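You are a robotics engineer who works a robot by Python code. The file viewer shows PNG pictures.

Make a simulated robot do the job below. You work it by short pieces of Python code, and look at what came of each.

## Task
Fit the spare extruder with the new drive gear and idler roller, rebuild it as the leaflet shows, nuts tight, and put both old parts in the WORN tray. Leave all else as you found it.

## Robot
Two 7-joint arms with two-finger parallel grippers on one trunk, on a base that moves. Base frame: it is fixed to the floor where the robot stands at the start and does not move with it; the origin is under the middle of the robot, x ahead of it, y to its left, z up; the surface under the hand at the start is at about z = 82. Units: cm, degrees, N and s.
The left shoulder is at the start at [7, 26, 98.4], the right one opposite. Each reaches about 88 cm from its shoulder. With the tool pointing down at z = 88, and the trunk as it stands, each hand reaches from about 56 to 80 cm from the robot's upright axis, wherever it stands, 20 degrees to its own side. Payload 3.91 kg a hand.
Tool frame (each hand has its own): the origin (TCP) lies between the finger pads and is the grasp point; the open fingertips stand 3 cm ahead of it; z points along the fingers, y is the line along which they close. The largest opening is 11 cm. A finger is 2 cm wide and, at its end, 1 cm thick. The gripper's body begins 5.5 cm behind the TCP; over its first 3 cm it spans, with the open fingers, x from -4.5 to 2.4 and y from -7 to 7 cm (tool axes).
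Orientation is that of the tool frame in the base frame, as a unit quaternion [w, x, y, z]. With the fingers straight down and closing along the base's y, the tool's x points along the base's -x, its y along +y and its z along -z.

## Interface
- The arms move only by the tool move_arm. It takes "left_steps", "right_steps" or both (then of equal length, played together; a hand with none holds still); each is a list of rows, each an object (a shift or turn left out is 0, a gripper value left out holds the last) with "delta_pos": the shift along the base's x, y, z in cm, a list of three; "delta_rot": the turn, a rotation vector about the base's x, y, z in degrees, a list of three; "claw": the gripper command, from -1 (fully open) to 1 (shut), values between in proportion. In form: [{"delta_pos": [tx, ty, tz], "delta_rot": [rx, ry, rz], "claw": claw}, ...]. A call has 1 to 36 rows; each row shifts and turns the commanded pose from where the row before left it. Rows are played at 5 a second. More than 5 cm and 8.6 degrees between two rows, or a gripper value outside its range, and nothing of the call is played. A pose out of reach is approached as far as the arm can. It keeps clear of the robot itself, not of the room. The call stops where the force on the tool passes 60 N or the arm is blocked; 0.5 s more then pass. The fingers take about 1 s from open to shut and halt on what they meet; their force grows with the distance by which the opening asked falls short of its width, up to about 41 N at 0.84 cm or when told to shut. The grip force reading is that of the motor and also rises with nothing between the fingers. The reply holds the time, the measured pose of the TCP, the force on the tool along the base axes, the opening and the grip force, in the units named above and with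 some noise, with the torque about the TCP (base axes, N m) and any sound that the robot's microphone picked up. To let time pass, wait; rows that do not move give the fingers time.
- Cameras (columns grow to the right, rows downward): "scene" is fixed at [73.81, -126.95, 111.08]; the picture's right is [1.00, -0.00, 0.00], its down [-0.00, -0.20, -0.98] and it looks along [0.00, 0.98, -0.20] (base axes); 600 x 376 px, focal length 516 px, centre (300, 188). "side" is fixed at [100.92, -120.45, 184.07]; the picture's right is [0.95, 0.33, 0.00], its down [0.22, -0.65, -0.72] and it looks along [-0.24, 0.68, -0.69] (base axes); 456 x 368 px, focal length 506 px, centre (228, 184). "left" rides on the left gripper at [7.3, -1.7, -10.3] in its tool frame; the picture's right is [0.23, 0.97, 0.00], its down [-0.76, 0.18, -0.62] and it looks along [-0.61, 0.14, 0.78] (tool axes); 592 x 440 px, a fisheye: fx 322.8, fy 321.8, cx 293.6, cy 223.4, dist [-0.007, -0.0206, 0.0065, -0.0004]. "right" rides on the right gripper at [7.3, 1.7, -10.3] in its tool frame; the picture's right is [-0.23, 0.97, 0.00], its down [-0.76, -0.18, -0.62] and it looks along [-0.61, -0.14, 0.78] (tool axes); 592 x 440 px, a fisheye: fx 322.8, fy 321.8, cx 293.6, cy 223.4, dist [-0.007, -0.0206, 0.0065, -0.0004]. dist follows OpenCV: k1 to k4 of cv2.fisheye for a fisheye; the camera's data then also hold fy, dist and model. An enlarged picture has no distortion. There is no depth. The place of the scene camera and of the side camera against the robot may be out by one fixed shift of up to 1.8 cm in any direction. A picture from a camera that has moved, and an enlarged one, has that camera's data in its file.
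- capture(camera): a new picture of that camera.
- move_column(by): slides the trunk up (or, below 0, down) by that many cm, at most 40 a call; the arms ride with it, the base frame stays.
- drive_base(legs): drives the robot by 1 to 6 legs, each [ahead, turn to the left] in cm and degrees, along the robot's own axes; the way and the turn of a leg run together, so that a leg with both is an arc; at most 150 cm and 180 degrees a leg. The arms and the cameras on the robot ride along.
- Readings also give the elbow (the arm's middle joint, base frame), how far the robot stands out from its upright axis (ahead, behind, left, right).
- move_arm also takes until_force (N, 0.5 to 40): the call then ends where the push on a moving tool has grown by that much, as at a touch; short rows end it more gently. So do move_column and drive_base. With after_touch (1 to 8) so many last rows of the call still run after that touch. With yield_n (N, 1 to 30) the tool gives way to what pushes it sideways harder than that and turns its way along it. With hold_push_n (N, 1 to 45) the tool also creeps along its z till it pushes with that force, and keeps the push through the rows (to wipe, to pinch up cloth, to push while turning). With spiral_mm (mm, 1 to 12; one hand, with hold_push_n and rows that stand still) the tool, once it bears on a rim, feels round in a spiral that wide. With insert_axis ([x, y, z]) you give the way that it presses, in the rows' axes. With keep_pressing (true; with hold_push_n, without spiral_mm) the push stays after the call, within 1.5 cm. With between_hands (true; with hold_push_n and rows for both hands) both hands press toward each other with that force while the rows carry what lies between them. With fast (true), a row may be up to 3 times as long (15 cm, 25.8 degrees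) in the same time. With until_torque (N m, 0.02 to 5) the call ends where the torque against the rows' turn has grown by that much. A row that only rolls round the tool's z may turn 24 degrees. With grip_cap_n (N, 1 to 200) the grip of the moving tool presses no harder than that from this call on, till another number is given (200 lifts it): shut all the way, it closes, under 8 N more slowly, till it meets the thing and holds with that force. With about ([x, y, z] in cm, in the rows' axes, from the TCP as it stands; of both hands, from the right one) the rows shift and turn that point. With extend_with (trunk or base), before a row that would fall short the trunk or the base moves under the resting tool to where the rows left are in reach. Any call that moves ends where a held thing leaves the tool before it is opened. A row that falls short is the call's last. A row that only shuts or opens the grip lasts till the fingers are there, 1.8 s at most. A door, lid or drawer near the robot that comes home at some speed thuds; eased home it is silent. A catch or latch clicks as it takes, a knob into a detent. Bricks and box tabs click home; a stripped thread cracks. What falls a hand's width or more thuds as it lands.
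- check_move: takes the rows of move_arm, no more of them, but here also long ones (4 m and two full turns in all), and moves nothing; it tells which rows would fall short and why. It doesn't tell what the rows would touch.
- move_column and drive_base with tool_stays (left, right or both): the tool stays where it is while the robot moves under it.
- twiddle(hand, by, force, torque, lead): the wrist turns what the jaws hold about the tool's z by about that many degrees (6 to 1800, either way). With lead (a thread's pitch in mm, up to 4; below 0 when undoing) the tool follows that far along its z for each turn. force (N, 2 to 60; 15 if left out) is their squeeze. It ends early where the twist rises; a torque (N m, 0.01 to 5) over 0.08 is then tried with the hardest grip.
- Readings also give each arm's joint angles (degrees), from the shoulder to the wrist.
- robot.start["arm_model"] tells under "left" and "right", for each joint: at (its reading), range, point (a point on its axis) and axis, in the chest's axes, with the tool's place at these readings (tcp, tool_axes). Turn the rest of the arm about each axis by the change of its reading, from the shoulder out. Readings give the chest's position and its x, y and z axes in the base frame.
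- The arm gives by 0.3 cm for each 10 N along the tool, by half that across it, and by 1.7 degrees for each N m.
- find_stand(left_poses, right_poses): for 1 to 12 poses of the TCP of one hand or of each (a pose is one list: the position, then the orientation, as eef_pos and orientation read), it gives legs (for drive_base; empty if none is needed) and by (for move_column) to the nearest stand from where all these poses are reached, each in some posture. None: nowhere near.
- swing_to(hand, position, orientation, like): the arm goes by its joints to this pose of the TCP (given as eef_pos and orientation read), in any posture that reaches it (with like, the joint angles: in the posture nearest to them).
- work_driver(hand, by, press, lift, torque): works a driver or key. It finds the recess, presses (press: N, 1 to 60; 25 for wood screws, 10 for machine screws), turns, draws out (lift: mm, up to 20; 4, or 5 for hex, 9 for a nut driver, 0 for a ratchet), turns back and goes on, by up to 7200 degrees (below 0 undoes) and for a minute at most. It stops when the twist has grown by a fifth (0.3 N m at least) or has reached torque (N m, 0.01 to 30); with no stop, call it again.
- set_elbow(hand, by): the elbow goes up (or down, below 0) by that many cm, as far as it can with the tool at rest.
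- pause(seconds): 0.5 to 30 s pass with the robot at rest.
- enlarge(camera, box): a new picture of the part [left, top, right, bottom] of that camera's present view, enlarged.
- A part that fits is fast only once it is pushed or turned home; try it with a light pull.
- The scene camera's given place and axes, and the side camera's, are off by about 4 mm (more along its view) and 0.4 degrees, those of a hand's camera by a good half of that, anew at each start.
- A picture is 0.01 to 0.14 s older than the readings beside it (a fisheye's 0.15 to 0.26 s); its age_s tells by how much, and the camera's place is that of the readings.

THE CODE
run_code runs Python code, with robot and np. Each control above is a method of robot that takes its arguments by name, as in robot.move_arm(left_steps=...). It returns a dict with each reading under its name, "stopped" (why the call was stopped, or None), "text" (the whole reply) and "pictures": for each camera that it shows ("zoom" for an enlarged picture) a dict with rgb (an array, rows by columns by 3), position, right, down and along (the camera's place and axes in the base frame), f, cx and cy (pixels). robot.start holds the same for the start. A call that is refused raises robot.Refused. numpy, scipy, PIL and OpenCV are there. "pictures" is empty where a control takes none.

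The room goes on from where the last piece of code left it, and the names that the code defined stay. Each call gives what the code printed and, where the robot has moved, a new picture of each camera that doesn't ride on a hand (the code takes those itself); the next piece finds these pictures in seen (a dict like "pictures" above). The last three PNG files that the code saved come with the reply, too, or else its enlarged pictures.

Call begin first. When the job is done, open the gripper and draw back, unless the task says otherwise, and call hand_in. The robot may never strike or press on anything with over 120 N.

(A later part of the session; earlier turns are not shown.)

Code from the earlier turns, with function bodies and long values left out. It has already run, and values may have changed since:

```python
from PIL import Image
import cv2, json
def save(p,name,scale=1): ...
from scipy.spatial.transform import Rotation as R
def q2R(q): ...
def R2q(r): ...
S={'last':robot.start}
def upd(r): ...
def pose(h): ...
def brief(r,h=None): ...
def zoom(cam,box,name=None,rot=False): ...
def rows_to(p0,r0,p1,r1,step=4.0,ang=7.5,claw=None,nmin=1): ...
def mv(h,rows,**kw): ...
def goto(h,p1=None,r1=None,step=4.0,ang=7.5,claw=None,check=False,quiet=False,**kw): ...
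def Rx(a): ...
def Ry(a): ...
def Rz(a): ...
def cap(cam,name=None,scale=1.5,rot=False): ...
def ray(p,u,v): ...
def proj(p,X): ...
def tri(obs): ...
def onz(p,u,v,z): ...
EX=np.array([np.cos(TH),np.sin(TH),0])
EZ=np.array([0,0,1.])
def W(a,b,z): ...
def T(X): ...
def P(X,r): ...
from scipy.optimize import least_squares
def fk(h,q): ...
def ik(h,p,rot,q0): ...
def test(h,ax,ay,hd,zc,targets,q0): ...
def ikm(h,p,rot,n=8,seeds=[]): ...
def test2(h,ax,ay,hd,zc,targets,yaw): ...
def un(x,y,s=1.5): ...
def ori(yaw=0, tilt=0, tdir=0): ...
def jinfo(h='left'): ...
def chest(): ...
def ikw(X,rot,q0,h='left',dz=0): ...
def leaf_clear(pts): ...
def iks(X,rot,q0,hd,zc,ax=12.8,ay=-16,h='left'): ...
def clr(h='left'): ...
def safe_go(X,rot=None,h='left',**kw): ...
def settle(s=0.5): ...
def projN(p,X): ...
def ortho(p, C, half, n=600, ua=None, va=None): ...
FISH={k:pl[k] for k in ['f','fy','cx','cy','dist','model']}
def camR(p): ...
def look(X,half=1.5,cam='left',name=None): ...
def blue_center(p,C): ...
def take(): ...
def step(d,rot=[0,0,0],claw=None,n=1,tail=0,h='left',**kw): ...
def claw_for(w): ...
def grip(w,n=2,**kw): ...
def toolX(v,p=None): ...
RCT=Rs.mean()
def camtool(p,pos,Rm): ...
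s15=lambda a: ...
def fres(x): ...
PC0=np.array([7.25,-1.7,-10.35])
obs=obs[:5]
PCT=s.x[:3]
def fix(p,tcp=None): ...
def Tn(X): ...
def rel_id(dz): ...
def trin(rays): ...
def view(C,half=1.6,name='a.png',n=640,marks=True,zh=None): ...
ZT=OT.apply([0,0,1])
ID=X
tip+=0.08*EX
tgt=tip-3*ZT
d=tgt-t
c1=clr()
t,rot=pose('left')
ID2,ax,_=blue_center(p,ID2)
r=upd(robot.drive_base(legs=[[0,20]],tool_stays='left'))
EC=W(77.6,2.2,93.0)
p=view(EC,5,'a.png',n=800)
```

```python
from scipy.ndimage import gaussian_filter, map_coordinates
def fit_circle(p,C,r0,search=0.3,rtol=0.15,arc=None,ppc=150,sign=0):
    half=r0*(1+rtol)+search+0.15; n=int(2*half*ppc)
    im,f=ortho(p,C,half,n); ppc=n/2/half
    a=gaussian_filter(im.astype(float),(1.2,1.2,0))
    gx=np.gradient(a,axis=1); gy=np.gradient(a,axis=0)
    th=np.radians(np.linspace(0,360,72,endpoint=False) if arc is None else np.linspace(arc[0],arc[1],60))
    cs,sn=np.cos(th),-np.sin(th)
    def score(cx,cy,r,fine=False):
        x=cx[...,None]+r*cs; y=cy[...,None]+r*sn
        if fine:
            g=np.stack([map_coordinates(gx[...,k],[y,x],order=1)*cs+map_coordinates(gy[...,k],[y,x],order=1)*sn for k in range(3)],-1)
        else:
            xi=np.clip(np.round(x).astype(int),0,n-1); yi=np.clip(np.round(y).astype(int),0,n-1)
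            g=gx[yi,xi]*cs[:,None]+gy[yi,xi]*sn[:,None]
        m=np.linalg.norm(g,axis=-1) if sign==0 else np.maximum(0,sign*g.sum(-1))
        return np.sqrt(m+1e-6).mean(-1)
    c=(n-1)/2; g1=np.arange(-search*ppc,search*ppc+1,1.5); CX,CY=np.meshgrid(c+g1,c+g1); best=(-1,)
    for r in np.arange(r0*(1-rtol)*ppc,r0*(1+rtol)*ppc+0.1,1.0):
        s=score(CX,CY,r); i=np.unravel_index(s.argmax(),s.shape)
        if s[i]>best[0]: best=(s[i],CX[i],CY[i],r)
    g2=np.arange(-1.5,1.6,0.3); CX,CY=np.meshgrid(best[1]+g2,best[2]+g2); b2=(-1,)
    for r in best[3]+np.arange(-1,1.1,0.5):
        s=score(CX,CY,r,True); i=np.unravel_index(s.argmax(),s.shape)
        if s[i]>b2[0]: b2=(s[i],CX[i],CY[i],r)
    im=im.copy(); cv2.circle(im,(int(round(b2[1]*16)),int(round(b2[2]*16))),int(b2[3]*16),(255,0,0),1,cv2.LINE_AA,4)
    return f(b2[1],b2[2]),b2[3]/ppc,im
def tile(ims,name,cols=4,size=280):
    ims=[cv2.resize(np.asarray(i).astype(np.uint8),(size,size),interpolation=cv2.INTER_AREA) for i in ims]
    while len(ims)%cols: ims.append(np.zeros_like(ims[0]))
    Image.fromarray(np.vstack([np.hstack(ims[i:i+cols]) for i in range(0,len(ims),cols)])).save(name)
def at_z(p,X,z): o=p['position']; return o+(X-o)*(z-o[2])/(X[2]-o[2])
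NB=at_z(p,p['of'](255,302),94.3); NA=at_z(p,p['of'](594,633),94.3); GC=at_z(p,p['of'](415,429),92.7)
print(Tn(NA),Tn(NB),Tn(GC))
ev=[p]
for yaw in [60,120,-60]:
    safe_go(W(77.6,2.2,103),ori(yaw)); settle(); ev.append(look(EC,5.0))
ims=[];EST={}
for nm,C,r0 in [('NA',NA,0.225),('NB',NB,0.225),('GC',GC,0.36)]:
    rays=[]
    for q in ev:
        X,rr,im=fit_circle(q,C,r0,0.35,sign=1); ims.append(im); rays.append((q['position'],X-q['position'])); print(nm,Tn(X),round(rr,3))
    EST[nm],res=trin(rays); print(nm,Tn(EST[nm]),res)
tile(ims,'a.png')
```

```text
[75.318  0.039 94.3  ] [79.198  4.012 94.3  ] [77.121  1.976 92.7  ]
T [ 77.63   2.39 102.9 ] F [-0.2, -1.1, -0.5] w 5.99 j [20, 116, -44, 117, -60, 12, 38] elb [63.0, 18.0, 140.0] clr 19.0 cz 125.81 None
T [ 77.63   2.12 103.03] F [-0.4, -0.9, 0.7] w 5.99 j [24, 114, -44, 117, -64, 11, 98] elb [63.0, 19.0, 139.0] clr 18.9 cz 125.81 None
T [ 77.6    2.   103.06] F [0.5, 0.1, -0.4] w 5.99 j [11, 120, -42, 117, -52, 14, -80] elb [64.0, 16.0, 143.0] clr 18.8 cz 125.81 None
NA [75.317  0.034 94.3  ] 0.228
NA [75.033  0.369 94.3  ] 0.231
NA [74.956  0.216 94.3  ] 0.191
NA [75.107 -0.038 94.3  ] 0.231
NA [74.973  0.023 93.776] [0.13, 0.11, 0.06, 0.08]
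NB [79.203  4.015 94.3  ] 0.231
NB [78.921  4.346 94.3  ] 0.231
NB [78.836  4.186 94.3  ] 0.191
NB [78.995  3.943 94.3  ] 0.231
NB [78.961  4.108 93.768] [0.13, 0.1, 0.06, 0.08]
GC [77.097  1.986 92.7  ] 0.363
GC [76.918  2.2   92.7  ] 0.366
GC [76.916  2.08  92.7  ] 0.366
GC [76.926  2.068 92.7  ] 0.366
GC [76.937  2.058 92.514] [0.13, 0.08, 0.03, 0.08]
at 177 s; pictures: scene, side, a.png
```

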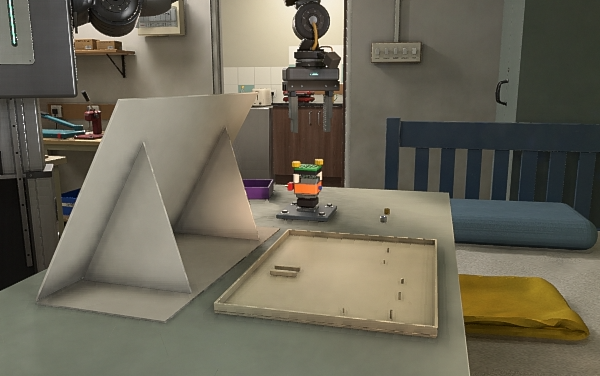

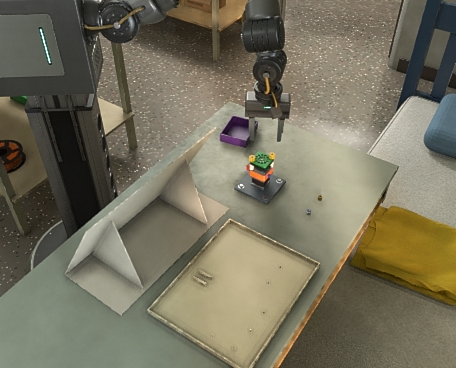

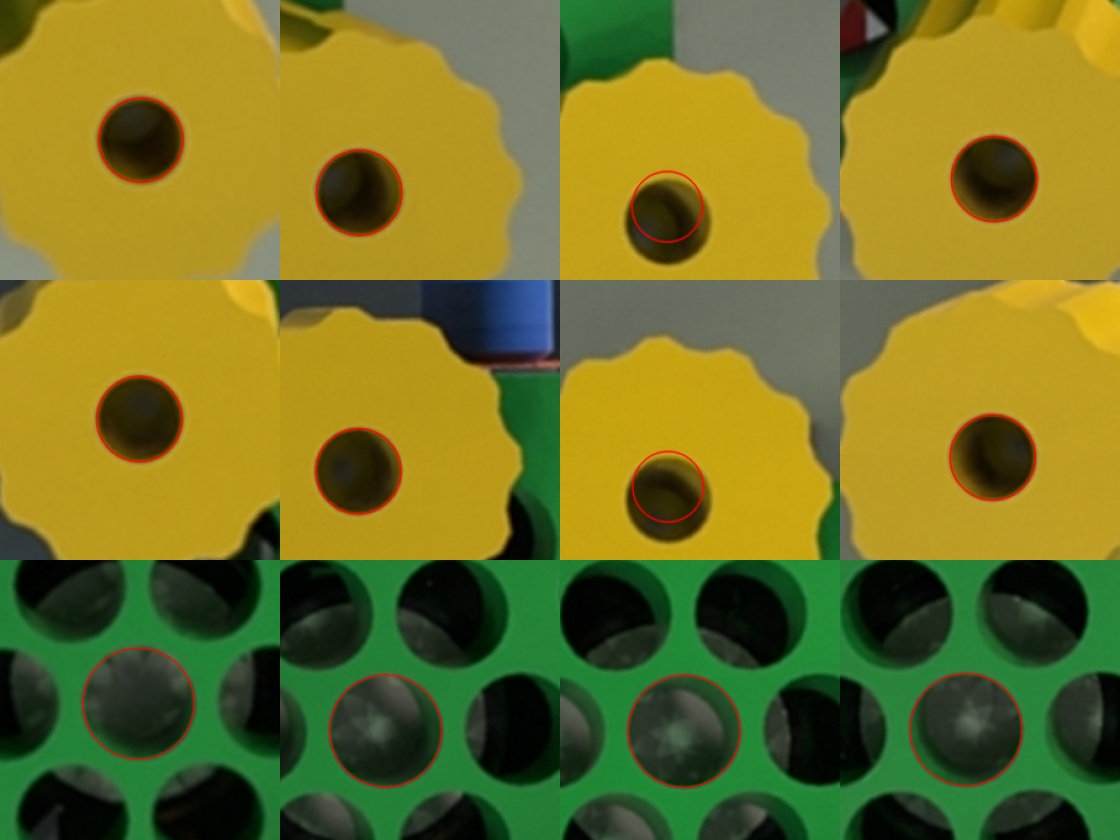

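```python
for nm,r0 in [('NA',0.235),('NB',0.235),('GC',0.365)]:
    rays=[]
    for q in ev:
        X,rr,im=fit_circle(q,EST[nm],r0,0.25,rtol=0.08,sign=1); rays.append((q['position'],X-q['position']))
    EST[nm],res=trin(rays); print(nm,Tn(EST[nm]),res)
safe_go(W(77.6,2.2,103),ori(0))
zs=zoom('scene',[283,152,333,212])
# offset of scene camera from nut A top
def side_img(zs,C,half=4,n=960,name='a.png'):
    im,f=ortho(zs,C,half,n,ua=EX,va=-EZ); im=im.copy()
    for z in np.arange(np.ceil(C[2]-half),C[2]+half,0.5):
        y=int(round((C[2]-z)*n/2/half+(n-1)/2)); cv2.line(im,(0,y),(40 if z%1==0 else 20,y),(255,255,0),1)
        if z%1==0: cv2.putText(im,str(int(z)),(44,y+5),0,0.5,(255,255,0),1)
    Image.fromarray(im).save(name); return f
f=side_img(zs,W(77.5,0.0,90.5),4.5)
```

```text
NA [74.934  0.006 93.708] [0.13, 0.08, 0.03, 0.08]
NB [78.94   4.105 93.71 ] [0.13, 0.08, 0.03, 0.08]
GC [76.938  2.058 92.515] [0.13, 0.08, 0.03, 0.08]
T [ 77.65   2.21 102.98] F [-0.2, 0.4, 0.4] w 5.99 j [16, 118, -43, 117, -56, 13, -21] elb [64.0, 17.0, 141.0] clr 18.9 cz 125.8 None
at 179 s; pictures: scene, side, a.png
```

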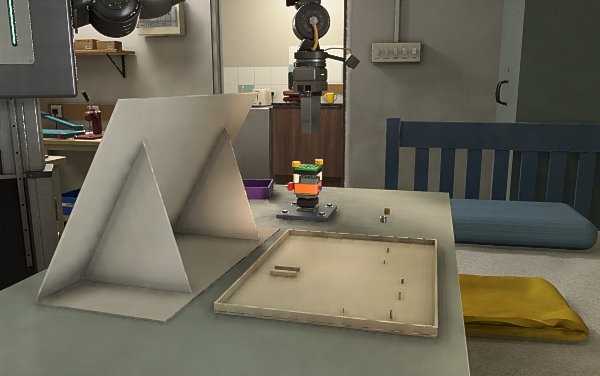

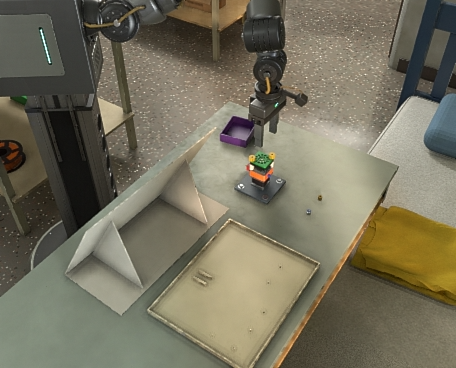

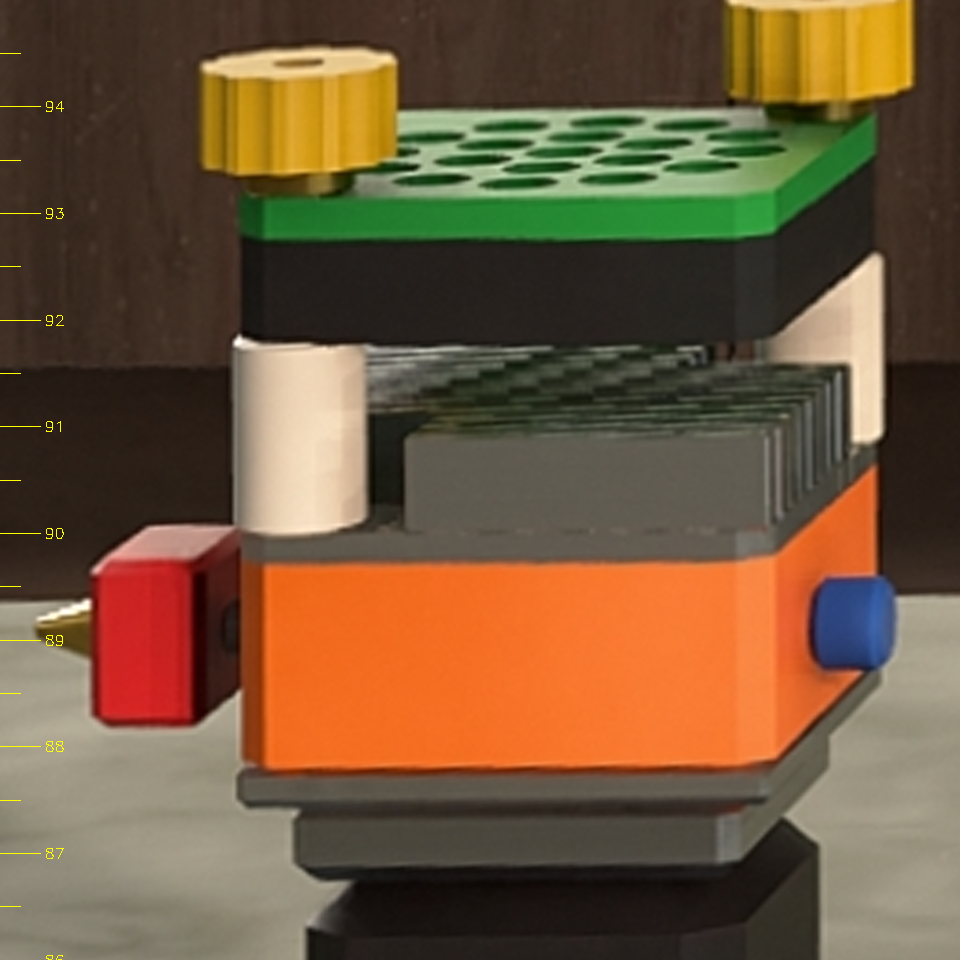

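```python
grip(0.5)
safe_go(W(76.95,2.05,97.2),ori(0))
def touch(d=1.5,n=15,f=2.0,dirn=[0,0,-1]):
    r=step(np.array(dirn)*d,n=n,until_force=f); st=r['stopped']; r=settle()
    return r,st
zsn=[]
for i in range(2):
    r,st=touch(2.0,20); print(Tn(r['left_eef_pos']),r['left_mean force'],bool(st)); zsn.append(r['left_eef_pos'][2])
    if i==0:
        p=view(EST['GC'],3.5,'a.png')
        rays=[]
    step([0,0,0.8])
step([0,0,2.5],n=2); settle()
```

```text
T [76.97  2.19 97.25] F [0.4, -0.2, -0.1] w 0.56 j [15, 111, -48, 116, -53, 5, -21] elb [66.0, 18.0, 137.0] clr 15.1 cz 125.81 None
STOP: stopped in row 16 (left hand): the force on the tool changed by as much as was asked; the commanded pose now lies on the row's line, as far along as the tool got
[76.93   2.146 95.82 ] [0.19, -0.09, 0.4] True
STOP: stopped in row 11 (left hand): the force on the tool changed by as much as was asked; the commanded pose now lies on the row's line, as far along as the tool got
[77.066  2.028 95.68 ] [0.17, 0.29, 0.72] True
at 196 s; pictures: scene, side, a.png
```

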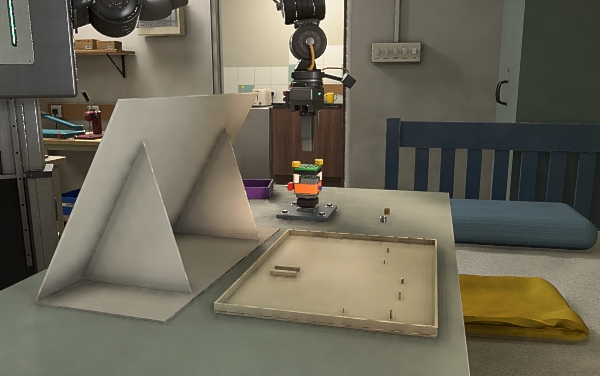

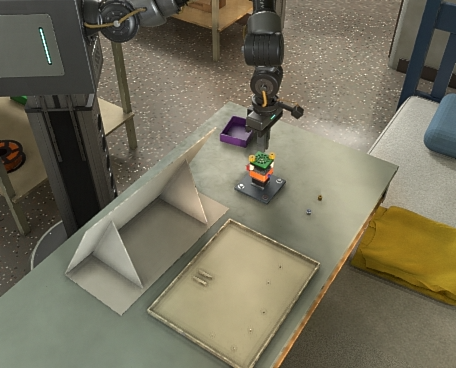

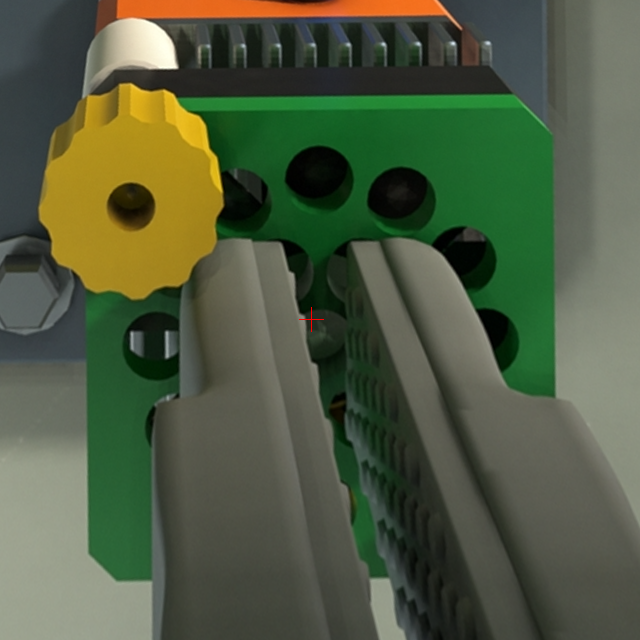

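```python
ev.append(p)
grip(6)
for X,yaw in [(W(77,2,98),0),(W(77,2,98),90),(W(77,2,98),170),(W(77,2,98),45)]:
    safe_go(X,ori(yaw)); settle(); ev.append(look(W(76.95,2.05,93),4.2))
GC0=W(76.94,2.06,92.52)
pts0={'NA':(EST['NA'],0.237),'NB':(EST['NB'],0.237),'GC':(GC0,0.365)}
for k,a in enumerate([0,90,180,270]): pts0['H%d'%k]=(GC0+W(1.78*np.cos(np.radians(a+0.5)),1.78*np.sin(np.radians(a+0.5)),0),0.365)
OB=[];ims=[]
for i,q in enumerate(ev):
    for nm,(C,r0) in pts0.items():
        X,rr,im=fit_circle(q,C,r0,0.25,rtol=0.08,sign=1); OB.append((i,nm,proj(q,X),rr)); ims.append(im)
tile(ims,'a.png',7,140)
```

```text
T [77.02  2.17 97.94] F [0.0, 0.3, 0.4] w 6.0 j [15, 112, -47, 117, -53, 7, -22] elb [65.0, 17.0, 138.0] clr 15.7 cz 125.78 None
T [77.03  1.88 98.02] F [-1.1, -0.2, 0.8] w 6.0 j [21, 110, -48, 116, -59, 6, 69] elb [65.0, 18.0, 136.0] clr 15.4 cz 125.64 None
T [76.96  1.83 97.92] F [-0.6, -0.2, 0.4] w 6.0 j [26, 109, -51, 116, -61, 5, 148] elb [65.0, 19.0, 135.0] clr 15.4 cz 125.63 None
T [77.07  2.28 98.25] F [1.0, 0.0, 0.5] w 6.0 j [17, 112, -48, 117, -55, 6, 23] elb [65.0, 18.0, 138.0] clr 15.7 cz 125.63 None
at 209 s; pictures: scene, side, a.png
```

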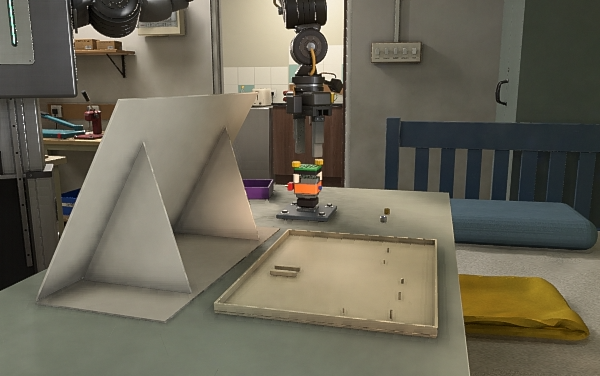

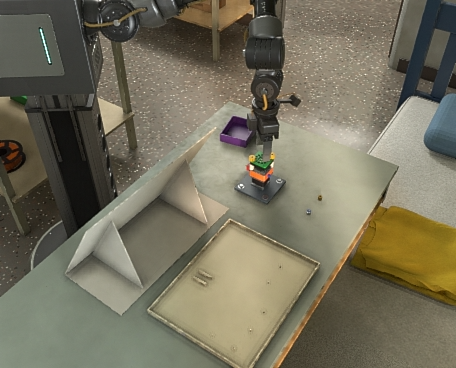

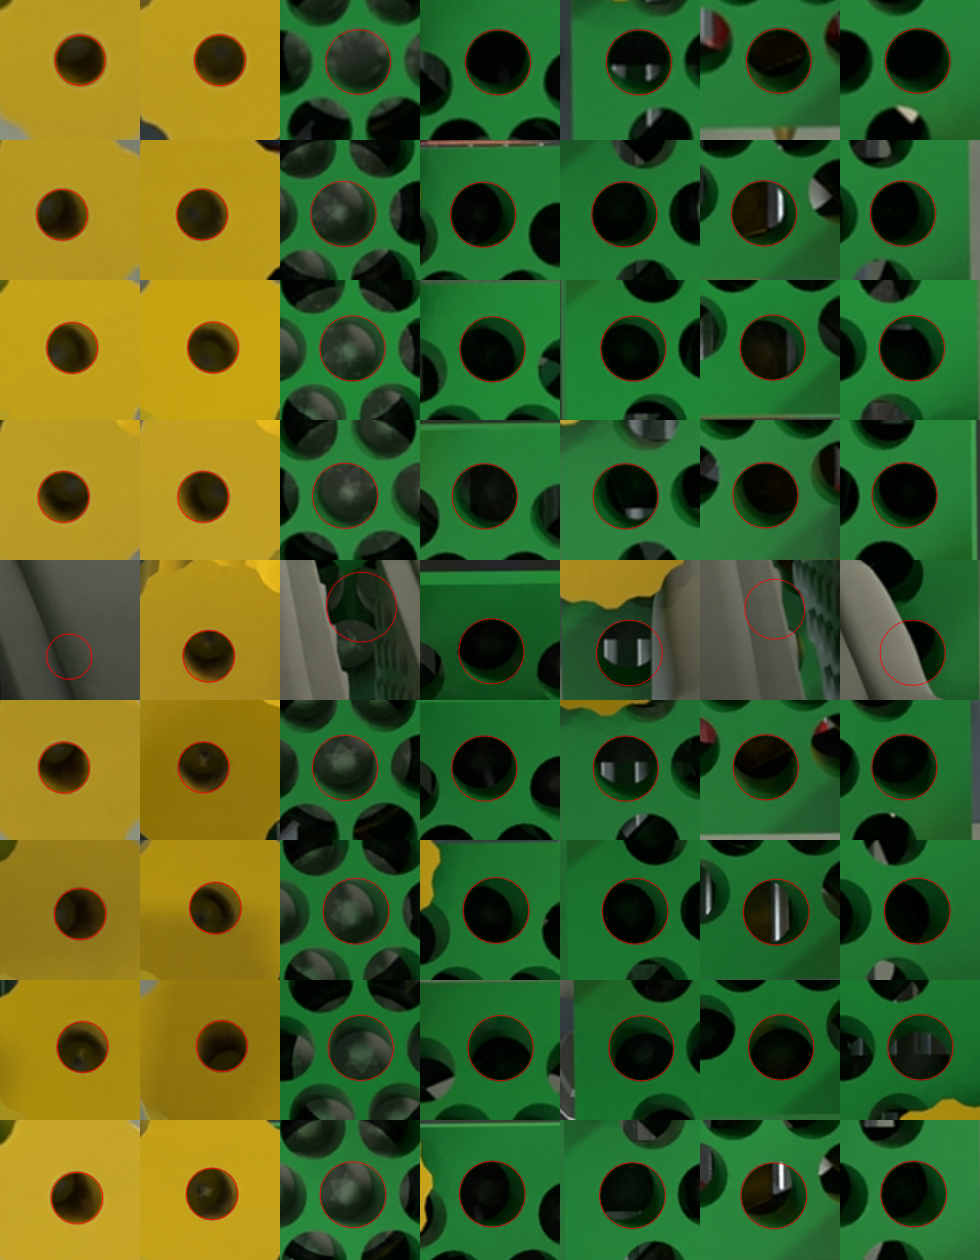

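```python
OBg=[o for o in OB if not (o[0]==4 and o[1] not in('NB','H0','H1'))]
names=list(pts0); nv=len(ev)
def unpack(x):
    pc=x[:3]; rc=RCT*R.from_rotvec(x[3:6]); g,hx,tz=x[6:9]
    PT={n:x[9+3*i:12+3*i] for i,n in enumerate(names)}; dv=x[9+3*len(names):].reshape(nv,6)
    return pc,rc,g,hx,tz,PT,dv
def bares(x):
    pc,rc,g,hx,tz,PT,dv=unpack(x); out=[]
    cams=[]
    for i,q in enumerate(ev):
        t,rot=q['tcp']; rot2=R.from_rotvec(dv[i,3:])*rot; t2=t+dv[i,:3]
        cams.append(camtool(q,t2+rot2.apply(pc),(rot2*rc).as_matrix()))
        out+=list(dv[i,:3]/0.06)+list(dv[i,3:]/np.radians(0.08))
        out+=list((t2+rot2.apply(PC0)-q['raw']['position'])/0.06)
    for i,n,uv,rr in OBg:
        out+=list((proj(cams[i],PT[n])-uv)/ev[i]['f']*16/0.006)
    for p_,u,v,sx,sy,w in obs:
        c=proj(camtool(p_,pc,rc.as_matrix()),[sx*hx,sy*(w/2+g),tz]); out+=list((c-[u,v])/p_['f']*16/0.02)
    out+=list(x[3:6]/np.radians(0.25))+[(hx-1)/0.05,(tz-3)/0.1,(PT['GC'][2]-92.72)/0.04]+list((pc-PC0)/0.3)
    return np.array(out)
x0=np.r_[PCT,0,0,0,0.1,1,3,np.concatenate([pts0[n][0] for n in names]),np.zeros(nv*6)]
s=least_squares(bares,x0,loss='soft_l1'); pc,rc,g,hx,tz,PT,dv=unpack(s.x)
print(pc,np.degrees(s.x[3:6]),g,hx,tz,np.sqrt(np.mean(s.fun**2)))
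for n in names: print(n,Tn(PT[n]))
print(dv[:,:3]); print(np.linalg.norm(PT['NA']-PT['NB']))
for i,q in enumerate(ev): print(q['raw']['position']-q['tcp'][1].apply(PC0)-q['tcp'][0]-dv[i,:3])
```

```text
[  7.328  -1.901 -10.649] [ 0.018  0.134 -0.09 ] 0.06155253145715813 0.9827599229174205 2.967607927750355 0.6576548627090704
NA [74.916  0.029 93.884]
NB [78.857  4.063 93.892]
GC [76.888  2.047 92.711]
H0 [78.632  2.066 92.712]
H1 [76.869  3.791 92.713]
H2 [75.145  2.026 92.71 ]
H3 [76.909  0.302 92.709]
[[-0.145  0.128 -0.006]
 [-0.066 -0.083 -0.   ]
 [-0.083  0.015  0.003]
 [-0.014 -0.041 -0.015]
 [ 0.078 -0.045 -0.061]
 [-0.119 -0.04   0.059]
 [-0.034 -0.029 -0.083]
 [-0.02   0.111  0.061]
 [-0.065 -0.037 -0.075]]
5.639084677021596
[-0.034 -0.031  0.005]
[-0.098  0.03  -0.032]
[-0.149  0.007 -0.112]
[-0.019 -0.048 -0.035]
[-0.126  0.097  0.05 ]
[ 0.004 -0.151 -0.093]
[-0.063 -0.035  0.022]
[-0.143 -0.002  0.119]
[ 0.053 -0.04  -0.078]
at 209 s; pictures: none, as the robot has not moved
```

```python
PCT=pc.copy(); RCT2=rc
E0=W(76.89,2.047,0); EYAW=0.67
def E(a,b,z): 
    c,s_=np.cos(np.radians(EYAW)),np.sin(np.radians(EYAW)); return E0+W(a*c-b*s_,a*s_+b*c,z)
def fix(p,tcp=None):
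    if 'raw' in p: tcp=tcp or p.get('tcp'); p=p['raw']
    if tcp is None:
        t,rot=pose('left'); t=t.copy()
        t[2]=0.5*(t[2]+(np.array(p['position'])-rot.apply(PC0))[2]); tcp=(t,rot)
    t,rot=tcp
    q=camtool(p,t+rot.apply(PCT),(rot*RCT2).as_matrix()); q['raw']=p; q['tcp']=(t,rot); return q
def look(X,half=1.5,cam='left',name=None):
    if cam=='left':
        t,rot=pose('left'); full=camtool(FISH,t+rot.apply(PCT),(rot*RCT2).as_matrix()); H,Wd=440,592
    else:
        full=seen[cam]; H,Wd=full['rgb'].shape[:2]
    c=proj(full,X); dist=np.linalg.norm(np.array(X)-full['position']); hp=max(8,full['f']*half/dist)
    box=[max(0,c[0]-hp),max(0,c[1]-hp),min(Wd,c[0]+hp),min(H,c[1]+hp)]
    p=zoom(cam,np.round(box),name)
    if cam=='left': p=fix(p); p['w']=S['last']['left_width']
    return p
def axis_at(p,z):
    t,rot=p['tcp']; zt=rot.apply([0,0,1]); return t+zt*(z-t[2])/zt[2]
def servo(measure,tol=0.04,maxit=6,gain=0.9,ztarget=None):
    for it in range(maxit+1):
        settle(); e=measure(); e=np.array(e,float)
        if ztarget is not None: e[2]=ztarget-pose('left')[0][2]
        else: e[2]=0
        print('   err',Tn(e))
        if (np.hypot(e[0],e[1])<tol and abs(e[2])<0.12) or it==maxit: return e
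        if abs(e[2])<0.08: e[2]=0
        step(e*gain)
LAST={}
def m_circle(C,r0,sign=1,search=0.3,rtol=0.08):
    def m():
        p=look(C,1.6); X,rr,im=fit_circle(p,C,r0,search,rtol=rtol,sign=sign); LAST['im']=im; LAST['X']=X; LAST['r']=rr; LAST['p']=p
        return X-axis_at(p,C[2])
    return m
NA=E(-2,-2,93.89); NB=E(2,2,93.89)
grip(3.0)
safe_go(NA+[0,0,4.2],ori(45))
servo(m_circle(NA,0.235),tol=0.1)
step([0,0,-2.0],n=5,until_force=4)
e=servo(m_circle(NA,0.235),ztarget=96.1)
brief(S['last'],'left'); p=view(NA,2.5,'a.png')
```

```text
T [74.79 -0.06 98.06] F [1.2, 0.9, 0.1] w 2.97 j [16, 110, -44, 122, -58, 3, 30] elb [65.0, 18.0, 137.0] clr 13.2 cz 125.77 None
   err [0.092 0.016 0.   ]
   err [-0.048  0.151  0.   ]
   err [-0.019  0.03   0.07 ]
left pos [72.28, -19.78, 96.03] q [-0.001, 0.966, 0.257, 0.002] F [0.6, -0.2, 0.1] T [0.01, -0.01, 0.0] w 2.97 gf 0.0 | stop None t 215.9
at 216 s; pictures: scene, side, a.png
```

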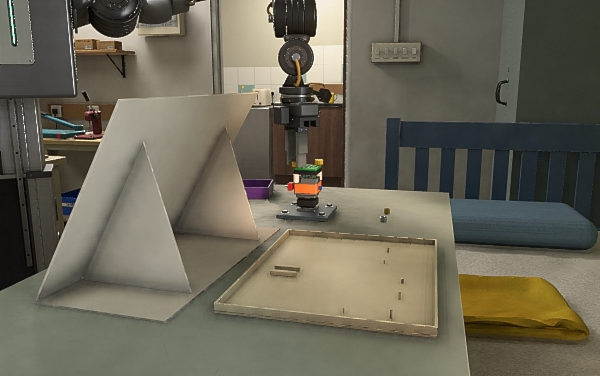

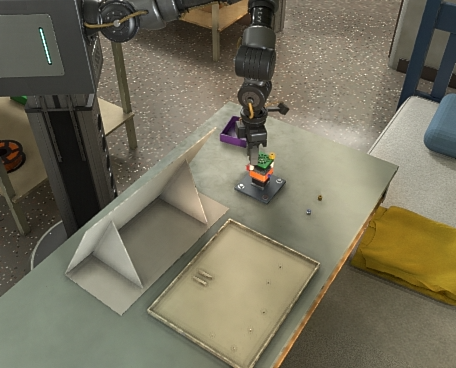

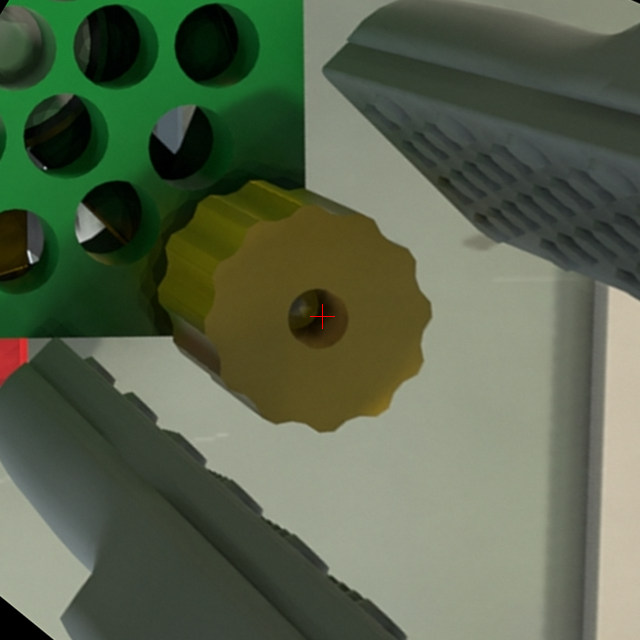

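```python
mv('left',[{}],grip_cap_n=200)
r=upd(robot.twiddle(hand='left',by=-180,force=20,torque=0.4,lead=-0.7)); print(r['text'])
settle(); jinfo()
p=view(NA,2.5,'a.png')
zs=zoom('scene',[283,140,333,200],'b.png')
```

```text
time_s: 236.4
left_eef_pos: [72.28, -19.74, 96.01]
left_orientation: [0.0, 0.967, 0.254, 0.003]
left_ft_force: [-0.2, 0.1, 0.3]
left_mean force: [-0.04, 0.13, 0.13]
left_wrist_torque: [-0.03, 0.01, 0.0]
left_width: 2.75
left_gripper_force: 0.0
left_joint angles: [14.8, 108.4, -45.5, 121.0, -55.6, 0.7, 28.4]
left_elbow: [68.45, -0.78, 136.08]
right_eef_pos: [-21.38, -72.21, 130.59]
right_orientation: [0.039, 0.778, -0.622, 0.074]
right_ft_force: [0.1, 0.4, 0.4]
right_mean force: [-0.04, 0.08, 0.02]
right_wrist_torque: [0.0, 0.02, -0.04]
right_width: 11.02
right_gripper_force: 0.1
right_joint angles: [4.1, 139.6, 8.8, 112.7, -66.0, 44.7, -40.7]
right_elbow: [-35.26, -45.47, 154.94]
trunk travel left (down, up): [-76.7, 17.3]
robot x, y, heading: [7.71, -18.94, -67.3]
stands out: [45.5, 28.4, 69.7, 58.2]
chest position: [8.06, -18.78, 125.79]
chest axes: [[0.3861, -0.9224, -0.0001], [0.9224, 0.3861, -0.0001], [0.0001, 0.0, 1.0]]
fingers rolled: -180.0
strokes: 3
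  joints [14.8, 108.4, -45.5, 121.0, -55.6, 0.7, 28.4] elbowT [ 66.23  17.31 136.08] chest z 125.79 TCP T [74.93  0.02 96.01]
at 237 s; pictures: scene, side, a.png, b.png
```

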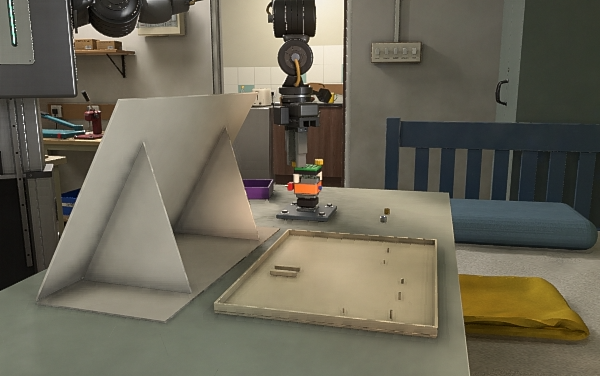

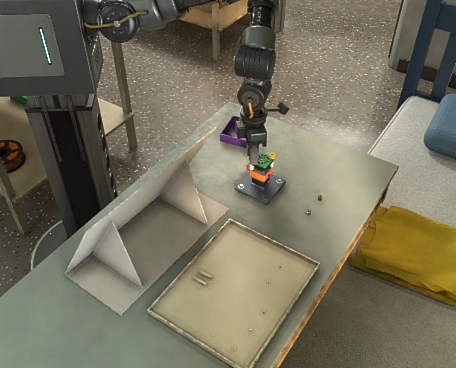

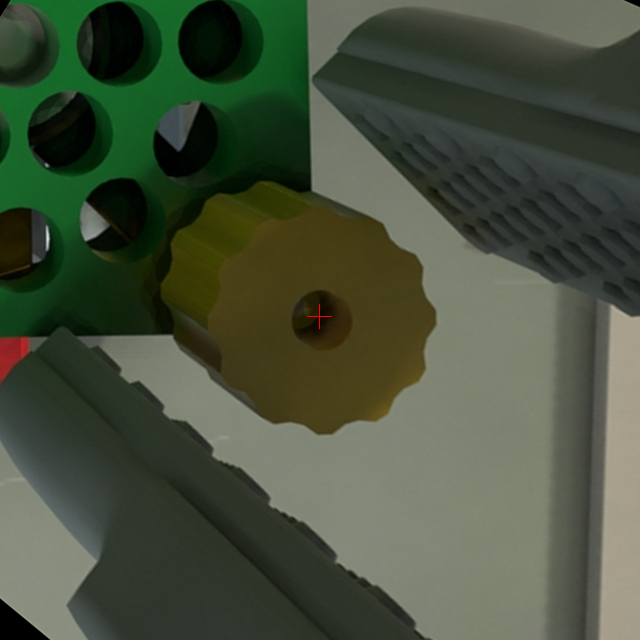

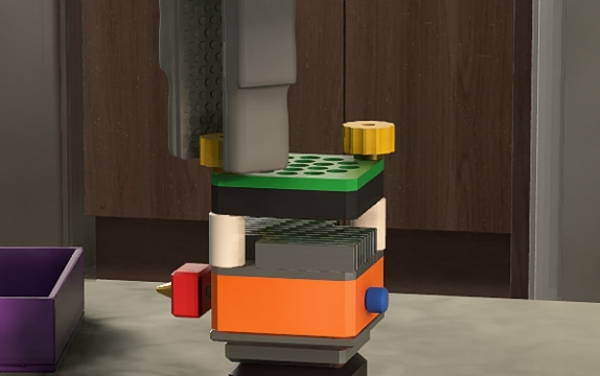

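```python
def tw(**kw):
    r=upd(robot.twiddle(hand='left',**kw))
    extra=r['text'].split('chest axes')[1].split('\n',1)[1]
    print(extra.replace('\n',' | '),'| stopped',r['stopped']); brief(r,'left'); return r
r=tw(by=-730,force=20,torque=0.4,lead=-0.7)
settle()
p=view(NA,2.5,'a.png')
zs=zoom('scene',[283,140,333,200],'b.png')
```

```text
fingers rolled: -730.0 | strokes: 6 | stopped None
left pos [72.31, -19.91, 96.2] q [0.0, 0.94, 0.34, 0.009] F [0.4, -0.6, 0.1] T [-0.02, 0.0, 0.03] w 2.65 gf 0.0 | stop None t 293.4
at 294 s; pictures: scene, side, a.png, b.png
```

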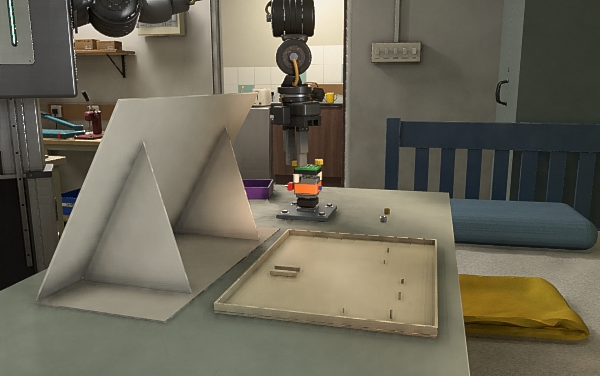

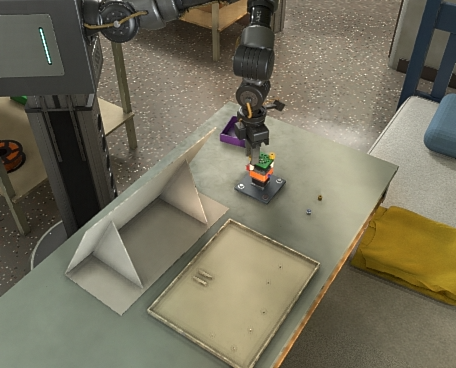

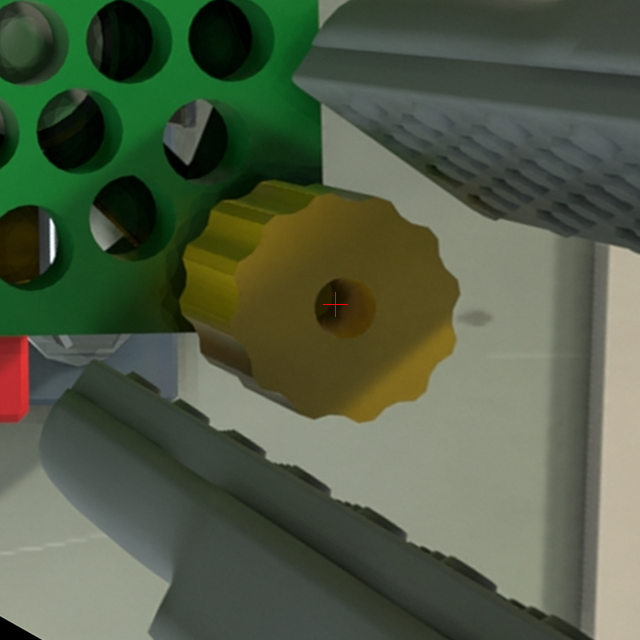

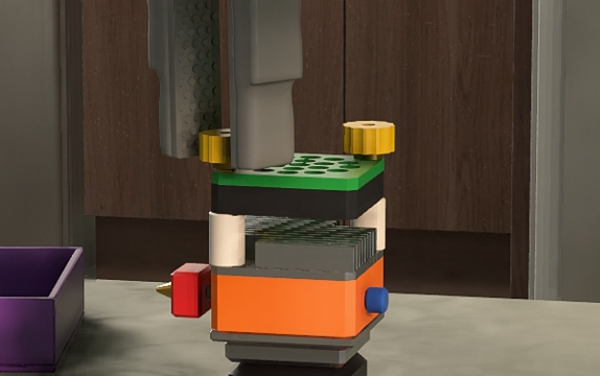

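```python
def setrot(rot,about_tip=True):
    t,r0=pose('left'); rv=np.degrees((rot*r0.inv()).as_rotvec()); n=max(1,int(np.ceil(np.linalg.norm(rv)/7.5)))
    return step([0,0,0],rv,n=n)
grip(3.0); settle(); setrot(ori(30)); 
NAz=NA+[0,0,0.17]
e=servo(m_circle(NAz,0.235),ztarget=96.27); brief(S['last'],'left')
r=tw(by=-1080,force=15,torque=0.2,lead=-0.7)
settle()
p=view(NA+[0,0,0.35],2.5,'a.png')
zs=zoom('scene',[283,140,333,200],'b.png')
```

```text
err [-0.004  0.014  0.04 ]
left pos [72.34, -19.93, 96.23] q [-0.002, 0.991, 0.13, -0.002] F [-0.1, -0.6, 0.3] T [0.02, 0.0, -0.02] w 2.94 gf 0.0 | stop None t 296.9
fingers rolled: -680.0 | strokes: 5 | stopped: it has come off its thread and is still held | stopped it has come off its thread and is still held
left pos [72.41, -19.79, 96.73] q [-0.002, 0.215, 0.977, -0.001] F [-0.2, 0.3, -1.4] T [0.0, 0.02, -0.01] w 1.73 gf 12.5 | stop it has come off its thread and is still held t 343.1
at 344 s; pictures: scene, side, a.png, b.png
```

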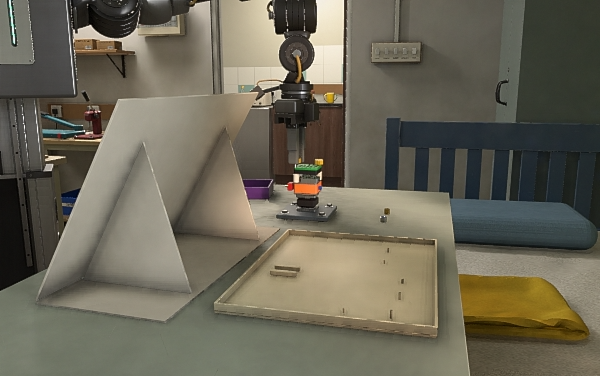

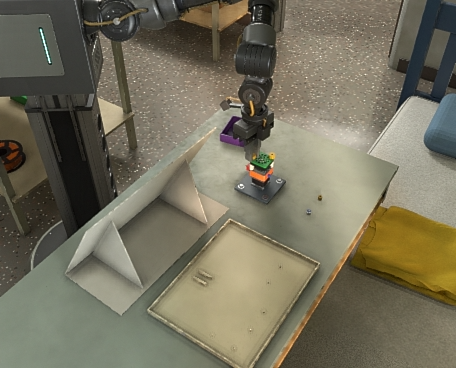

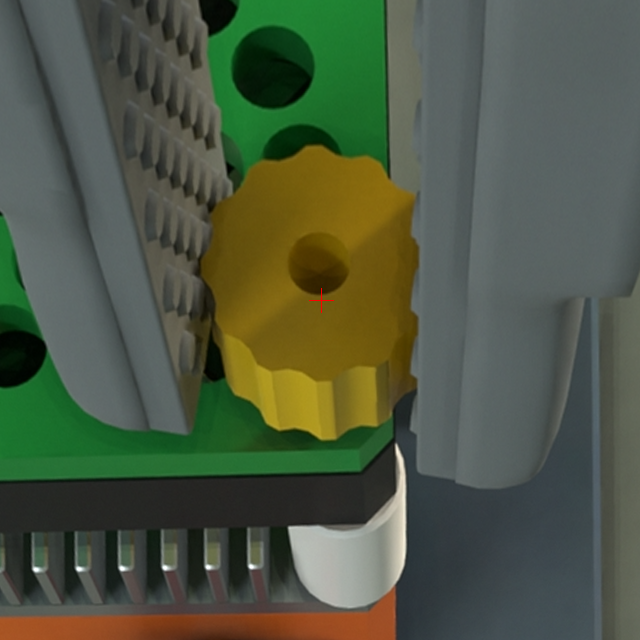

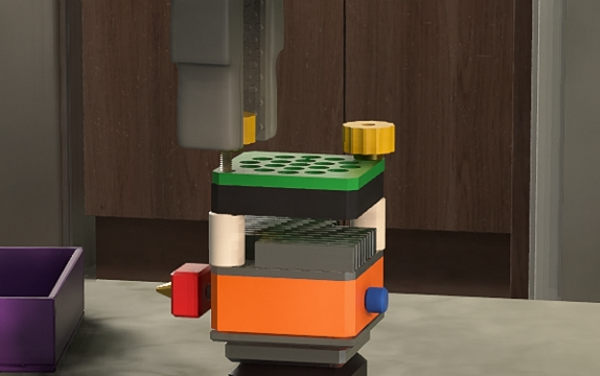

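```python
r=step([0,0,3],n=6); r=settle(); brief(r,'left')
safe_go(W(74.9,0,100.5),ori(85)); safe_go(W(74.9,0,100.5),ori(0))
mv('left',[{'claw':1.0},{}],grip_cap_n=15)
settle(); p=look(toolX([0,0,2.3]),2.0,name='a.png')
zs=look(W(76,1,95),5,'scene','b.png')
```

```text
left pos [72.29, -19.63, 99.78] q [-0.002, 0.215, 0.977, -0.001] F [0.1, 0.3, 0.2] T [0.03, 0.0, 0.02] w 1.64 gf 41.4 | stop None t 345.7
T [ 75.04  -0.11 100.43] F [0.1, 0.2, -0.2] w 1.64 j [17, 113, -42, 123, -59, 6, 70] elb [65.0, 17.0, 139.0] clr 14.9 cz 125.78 None
T [ 74.81  -0.02 100.52] F [-0.1, 0.1, 0.3] w 1.64 j [15, 115, -42, 123, -55, 7, -15] elb [65.0, 17.0, 140.0] clr 15.0 cz 125.79 None
at 352 s; pictures: scene, side, a.png, b.png
```

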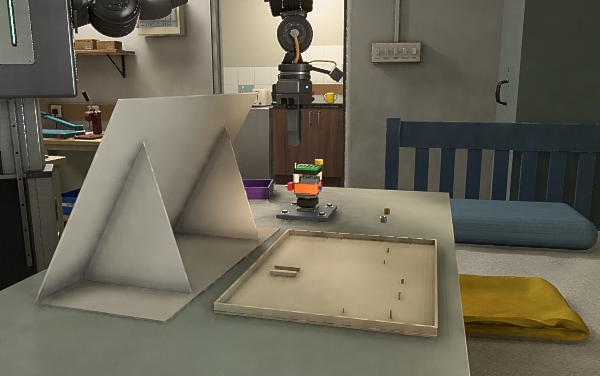

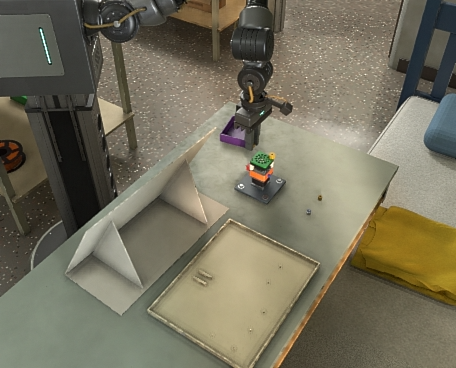

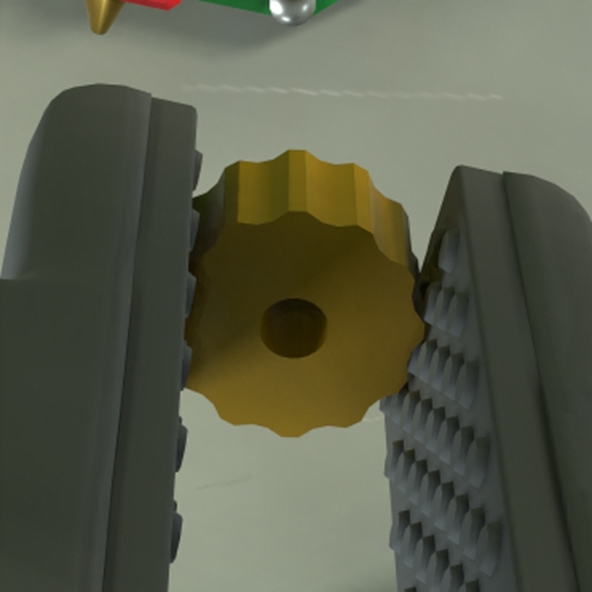

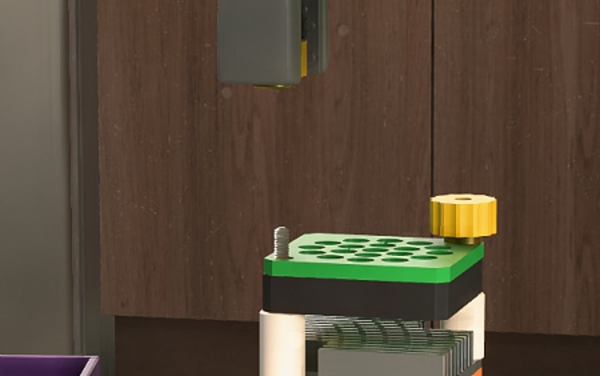

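```python
def place(a,b,zc,open_w,zsafe=100.5,rot=None,f=2.0,lift=4.0):
    rot=rot or ori(0)
    t,_=pose('left')
    if t[2]<zsafe-0.3: safe_go(np.r_[t[:2],zsafe])
    safe_go(W(a,b,max(zsafe,t[2])),rot); safe_go(W(a,b,zc+1.0),rot)
    r,st=touch(1.8,12,f); brief(r,'left')
    if not st: raise RuntimeError('no touch')
    tp=Tn(r['left_eef_pos'])
    grip(open_w); step([0,0,lift],n=5); settle()
    return tp
tp=place(70,26,85.2,3.0)
NUT1=W(70,26,83.28); p=view(NUT1,2.5,'a.png')
```

```text
T [ 70.01  26.05 100.34] F [-0.4, -0.5, 0.3] w 1.68 j [32, 132, -96, 108, -30, 19, -54] elb [54.0, 23.0, 145.0] clr 37.0 cz 125.78 None
T [69.93 26.17 86.36] F [-1.4, 0.2, -0.1] w 1.68 j [44, 114, -117, 98, -19, 10, -53] elb [59.0, 24.0, 134.0] clr 35.0 cz 125.83 None
STOP: stopped in row 10 (left hand): the force on the tool changed by as much as was asked; the commanded pose now lies on the row's line, as far along as the tool got
left pos [74.33, 6.64, 85.23] q [0.0, 0.991, -0.132, -0.003] F [-0.2, -0.6, 0.8] T [0.0, 0.01, -0.01] w 1.68 gf 17.8 | stop None t 358.8
at 362 s; pictures: scene, side, a.png
```

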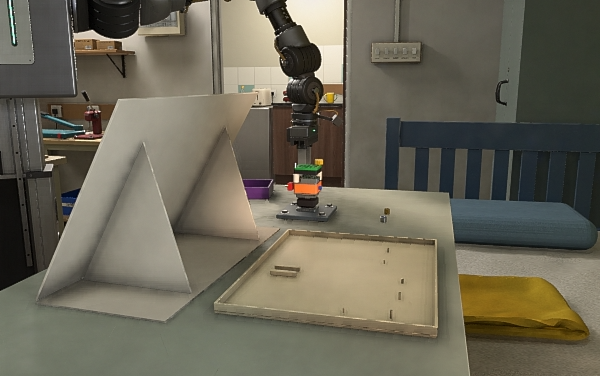

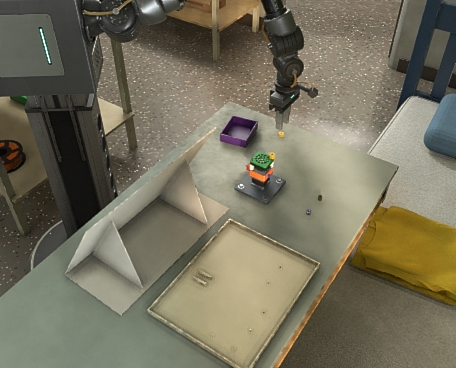

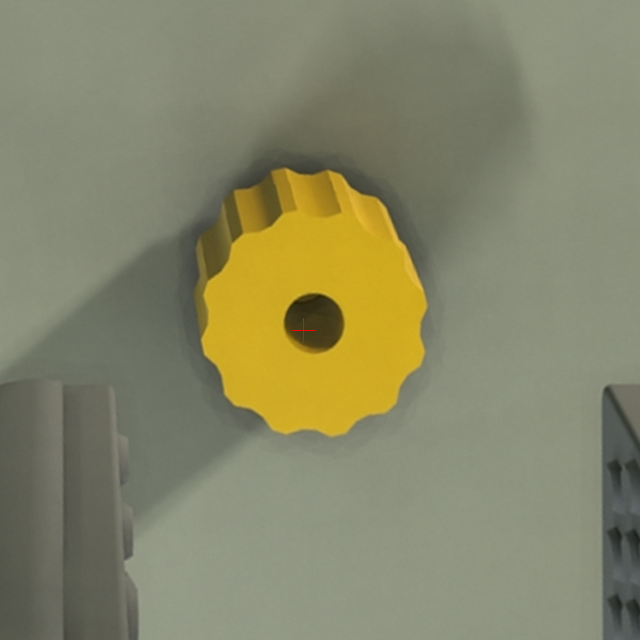

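```python
NUT1=p['of'](314,323)
safe_go(W(70,26,100)); safe_go(NB+[0,0,6],ori(10)); safe_go(NB+[0,0,4.2],ori(10))
servo(m_circle(NB,0.235),tol=0.1)
step([0,0,-1.9],n=5,until_force=4)
e=servo(m_circle(NB,0.235),ztarget=96.2)
mv('left',[{}],grip_cap_n=200)
r=tw(by=-180,force=20,torque=0.4,lead=-0.7)
settle(); setrot(ori(10)); e=servo(m_circle(NB+[0,0,0.03],0.235),ztarget=96.25)
r=tw(by=-1700,force=15,torque=0.2,lead=-0.7)
settle(); zs=look(W(77,2,94),5,'scene','b.png')
```

```text
T [ 69.81  25.89 100.09] F [0.0, -0.2, 0.0] w 2.99 j [34, 131, -97, 108, -30, 18, -53] elb [54.0, 24.0, 144.0] clr 36.6 cz 125.7 None
T [79.02  4.01 99.9 ] F [-0.4, -0.1, 0.2] w 2.99 j [17, 114, -48, 112, -55, 10, -16] elb [64.0, 18.0, 139.0] clr 18.7 cz 125.82 None
T [78.94  4.01 98.05] F [0.3, -0.7, -0.1] w 2.99 j [17, 112, -50, 111, -53, 9, -16] elb [65.0, 18.0, 138.0] clr 18.0 cz 125.9 None
   err [-0.034  0.04   0.   ]
   err [ 0.007 -0.072  0.05 ]
   err [ 0.006 -0.071  0.05 ]
   err [-0.05   0.056  0.08 ]
   err [-0.047  0.063  0.08 ]
   err [ 0.067 -0.006  0.14 ]
   err [-0.06 -0.05 -0.04]
   err [ 0.028 -0.022 -0.02 ]
fingers rolled: -180.0 | strokes: 3 | stopped None
left pos [77.42, -17.05, 96.22] q [-0.002, 0.999, -0.048, -0.004] F [0.4, 0.0, -0.4] T [-0.01, 0.02, 0.02] w 2.65 gf 0.0 | stop None t 394.1
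   err [-0.036 -0.004  0.05 ]
fingers rolled: -1070.0 | strokes: 7 | stopped None
left pos [77.16, -17.04, 96.45] q [0.004, 0.132, 0.991, -0.001] F [-1.3, -0.1, 0.4] T [0.02, -0.03, -0.02] w 2.78 gf 0.1 | stop None t 468.2
at 469 s; pictures: scene, side, b.png
```

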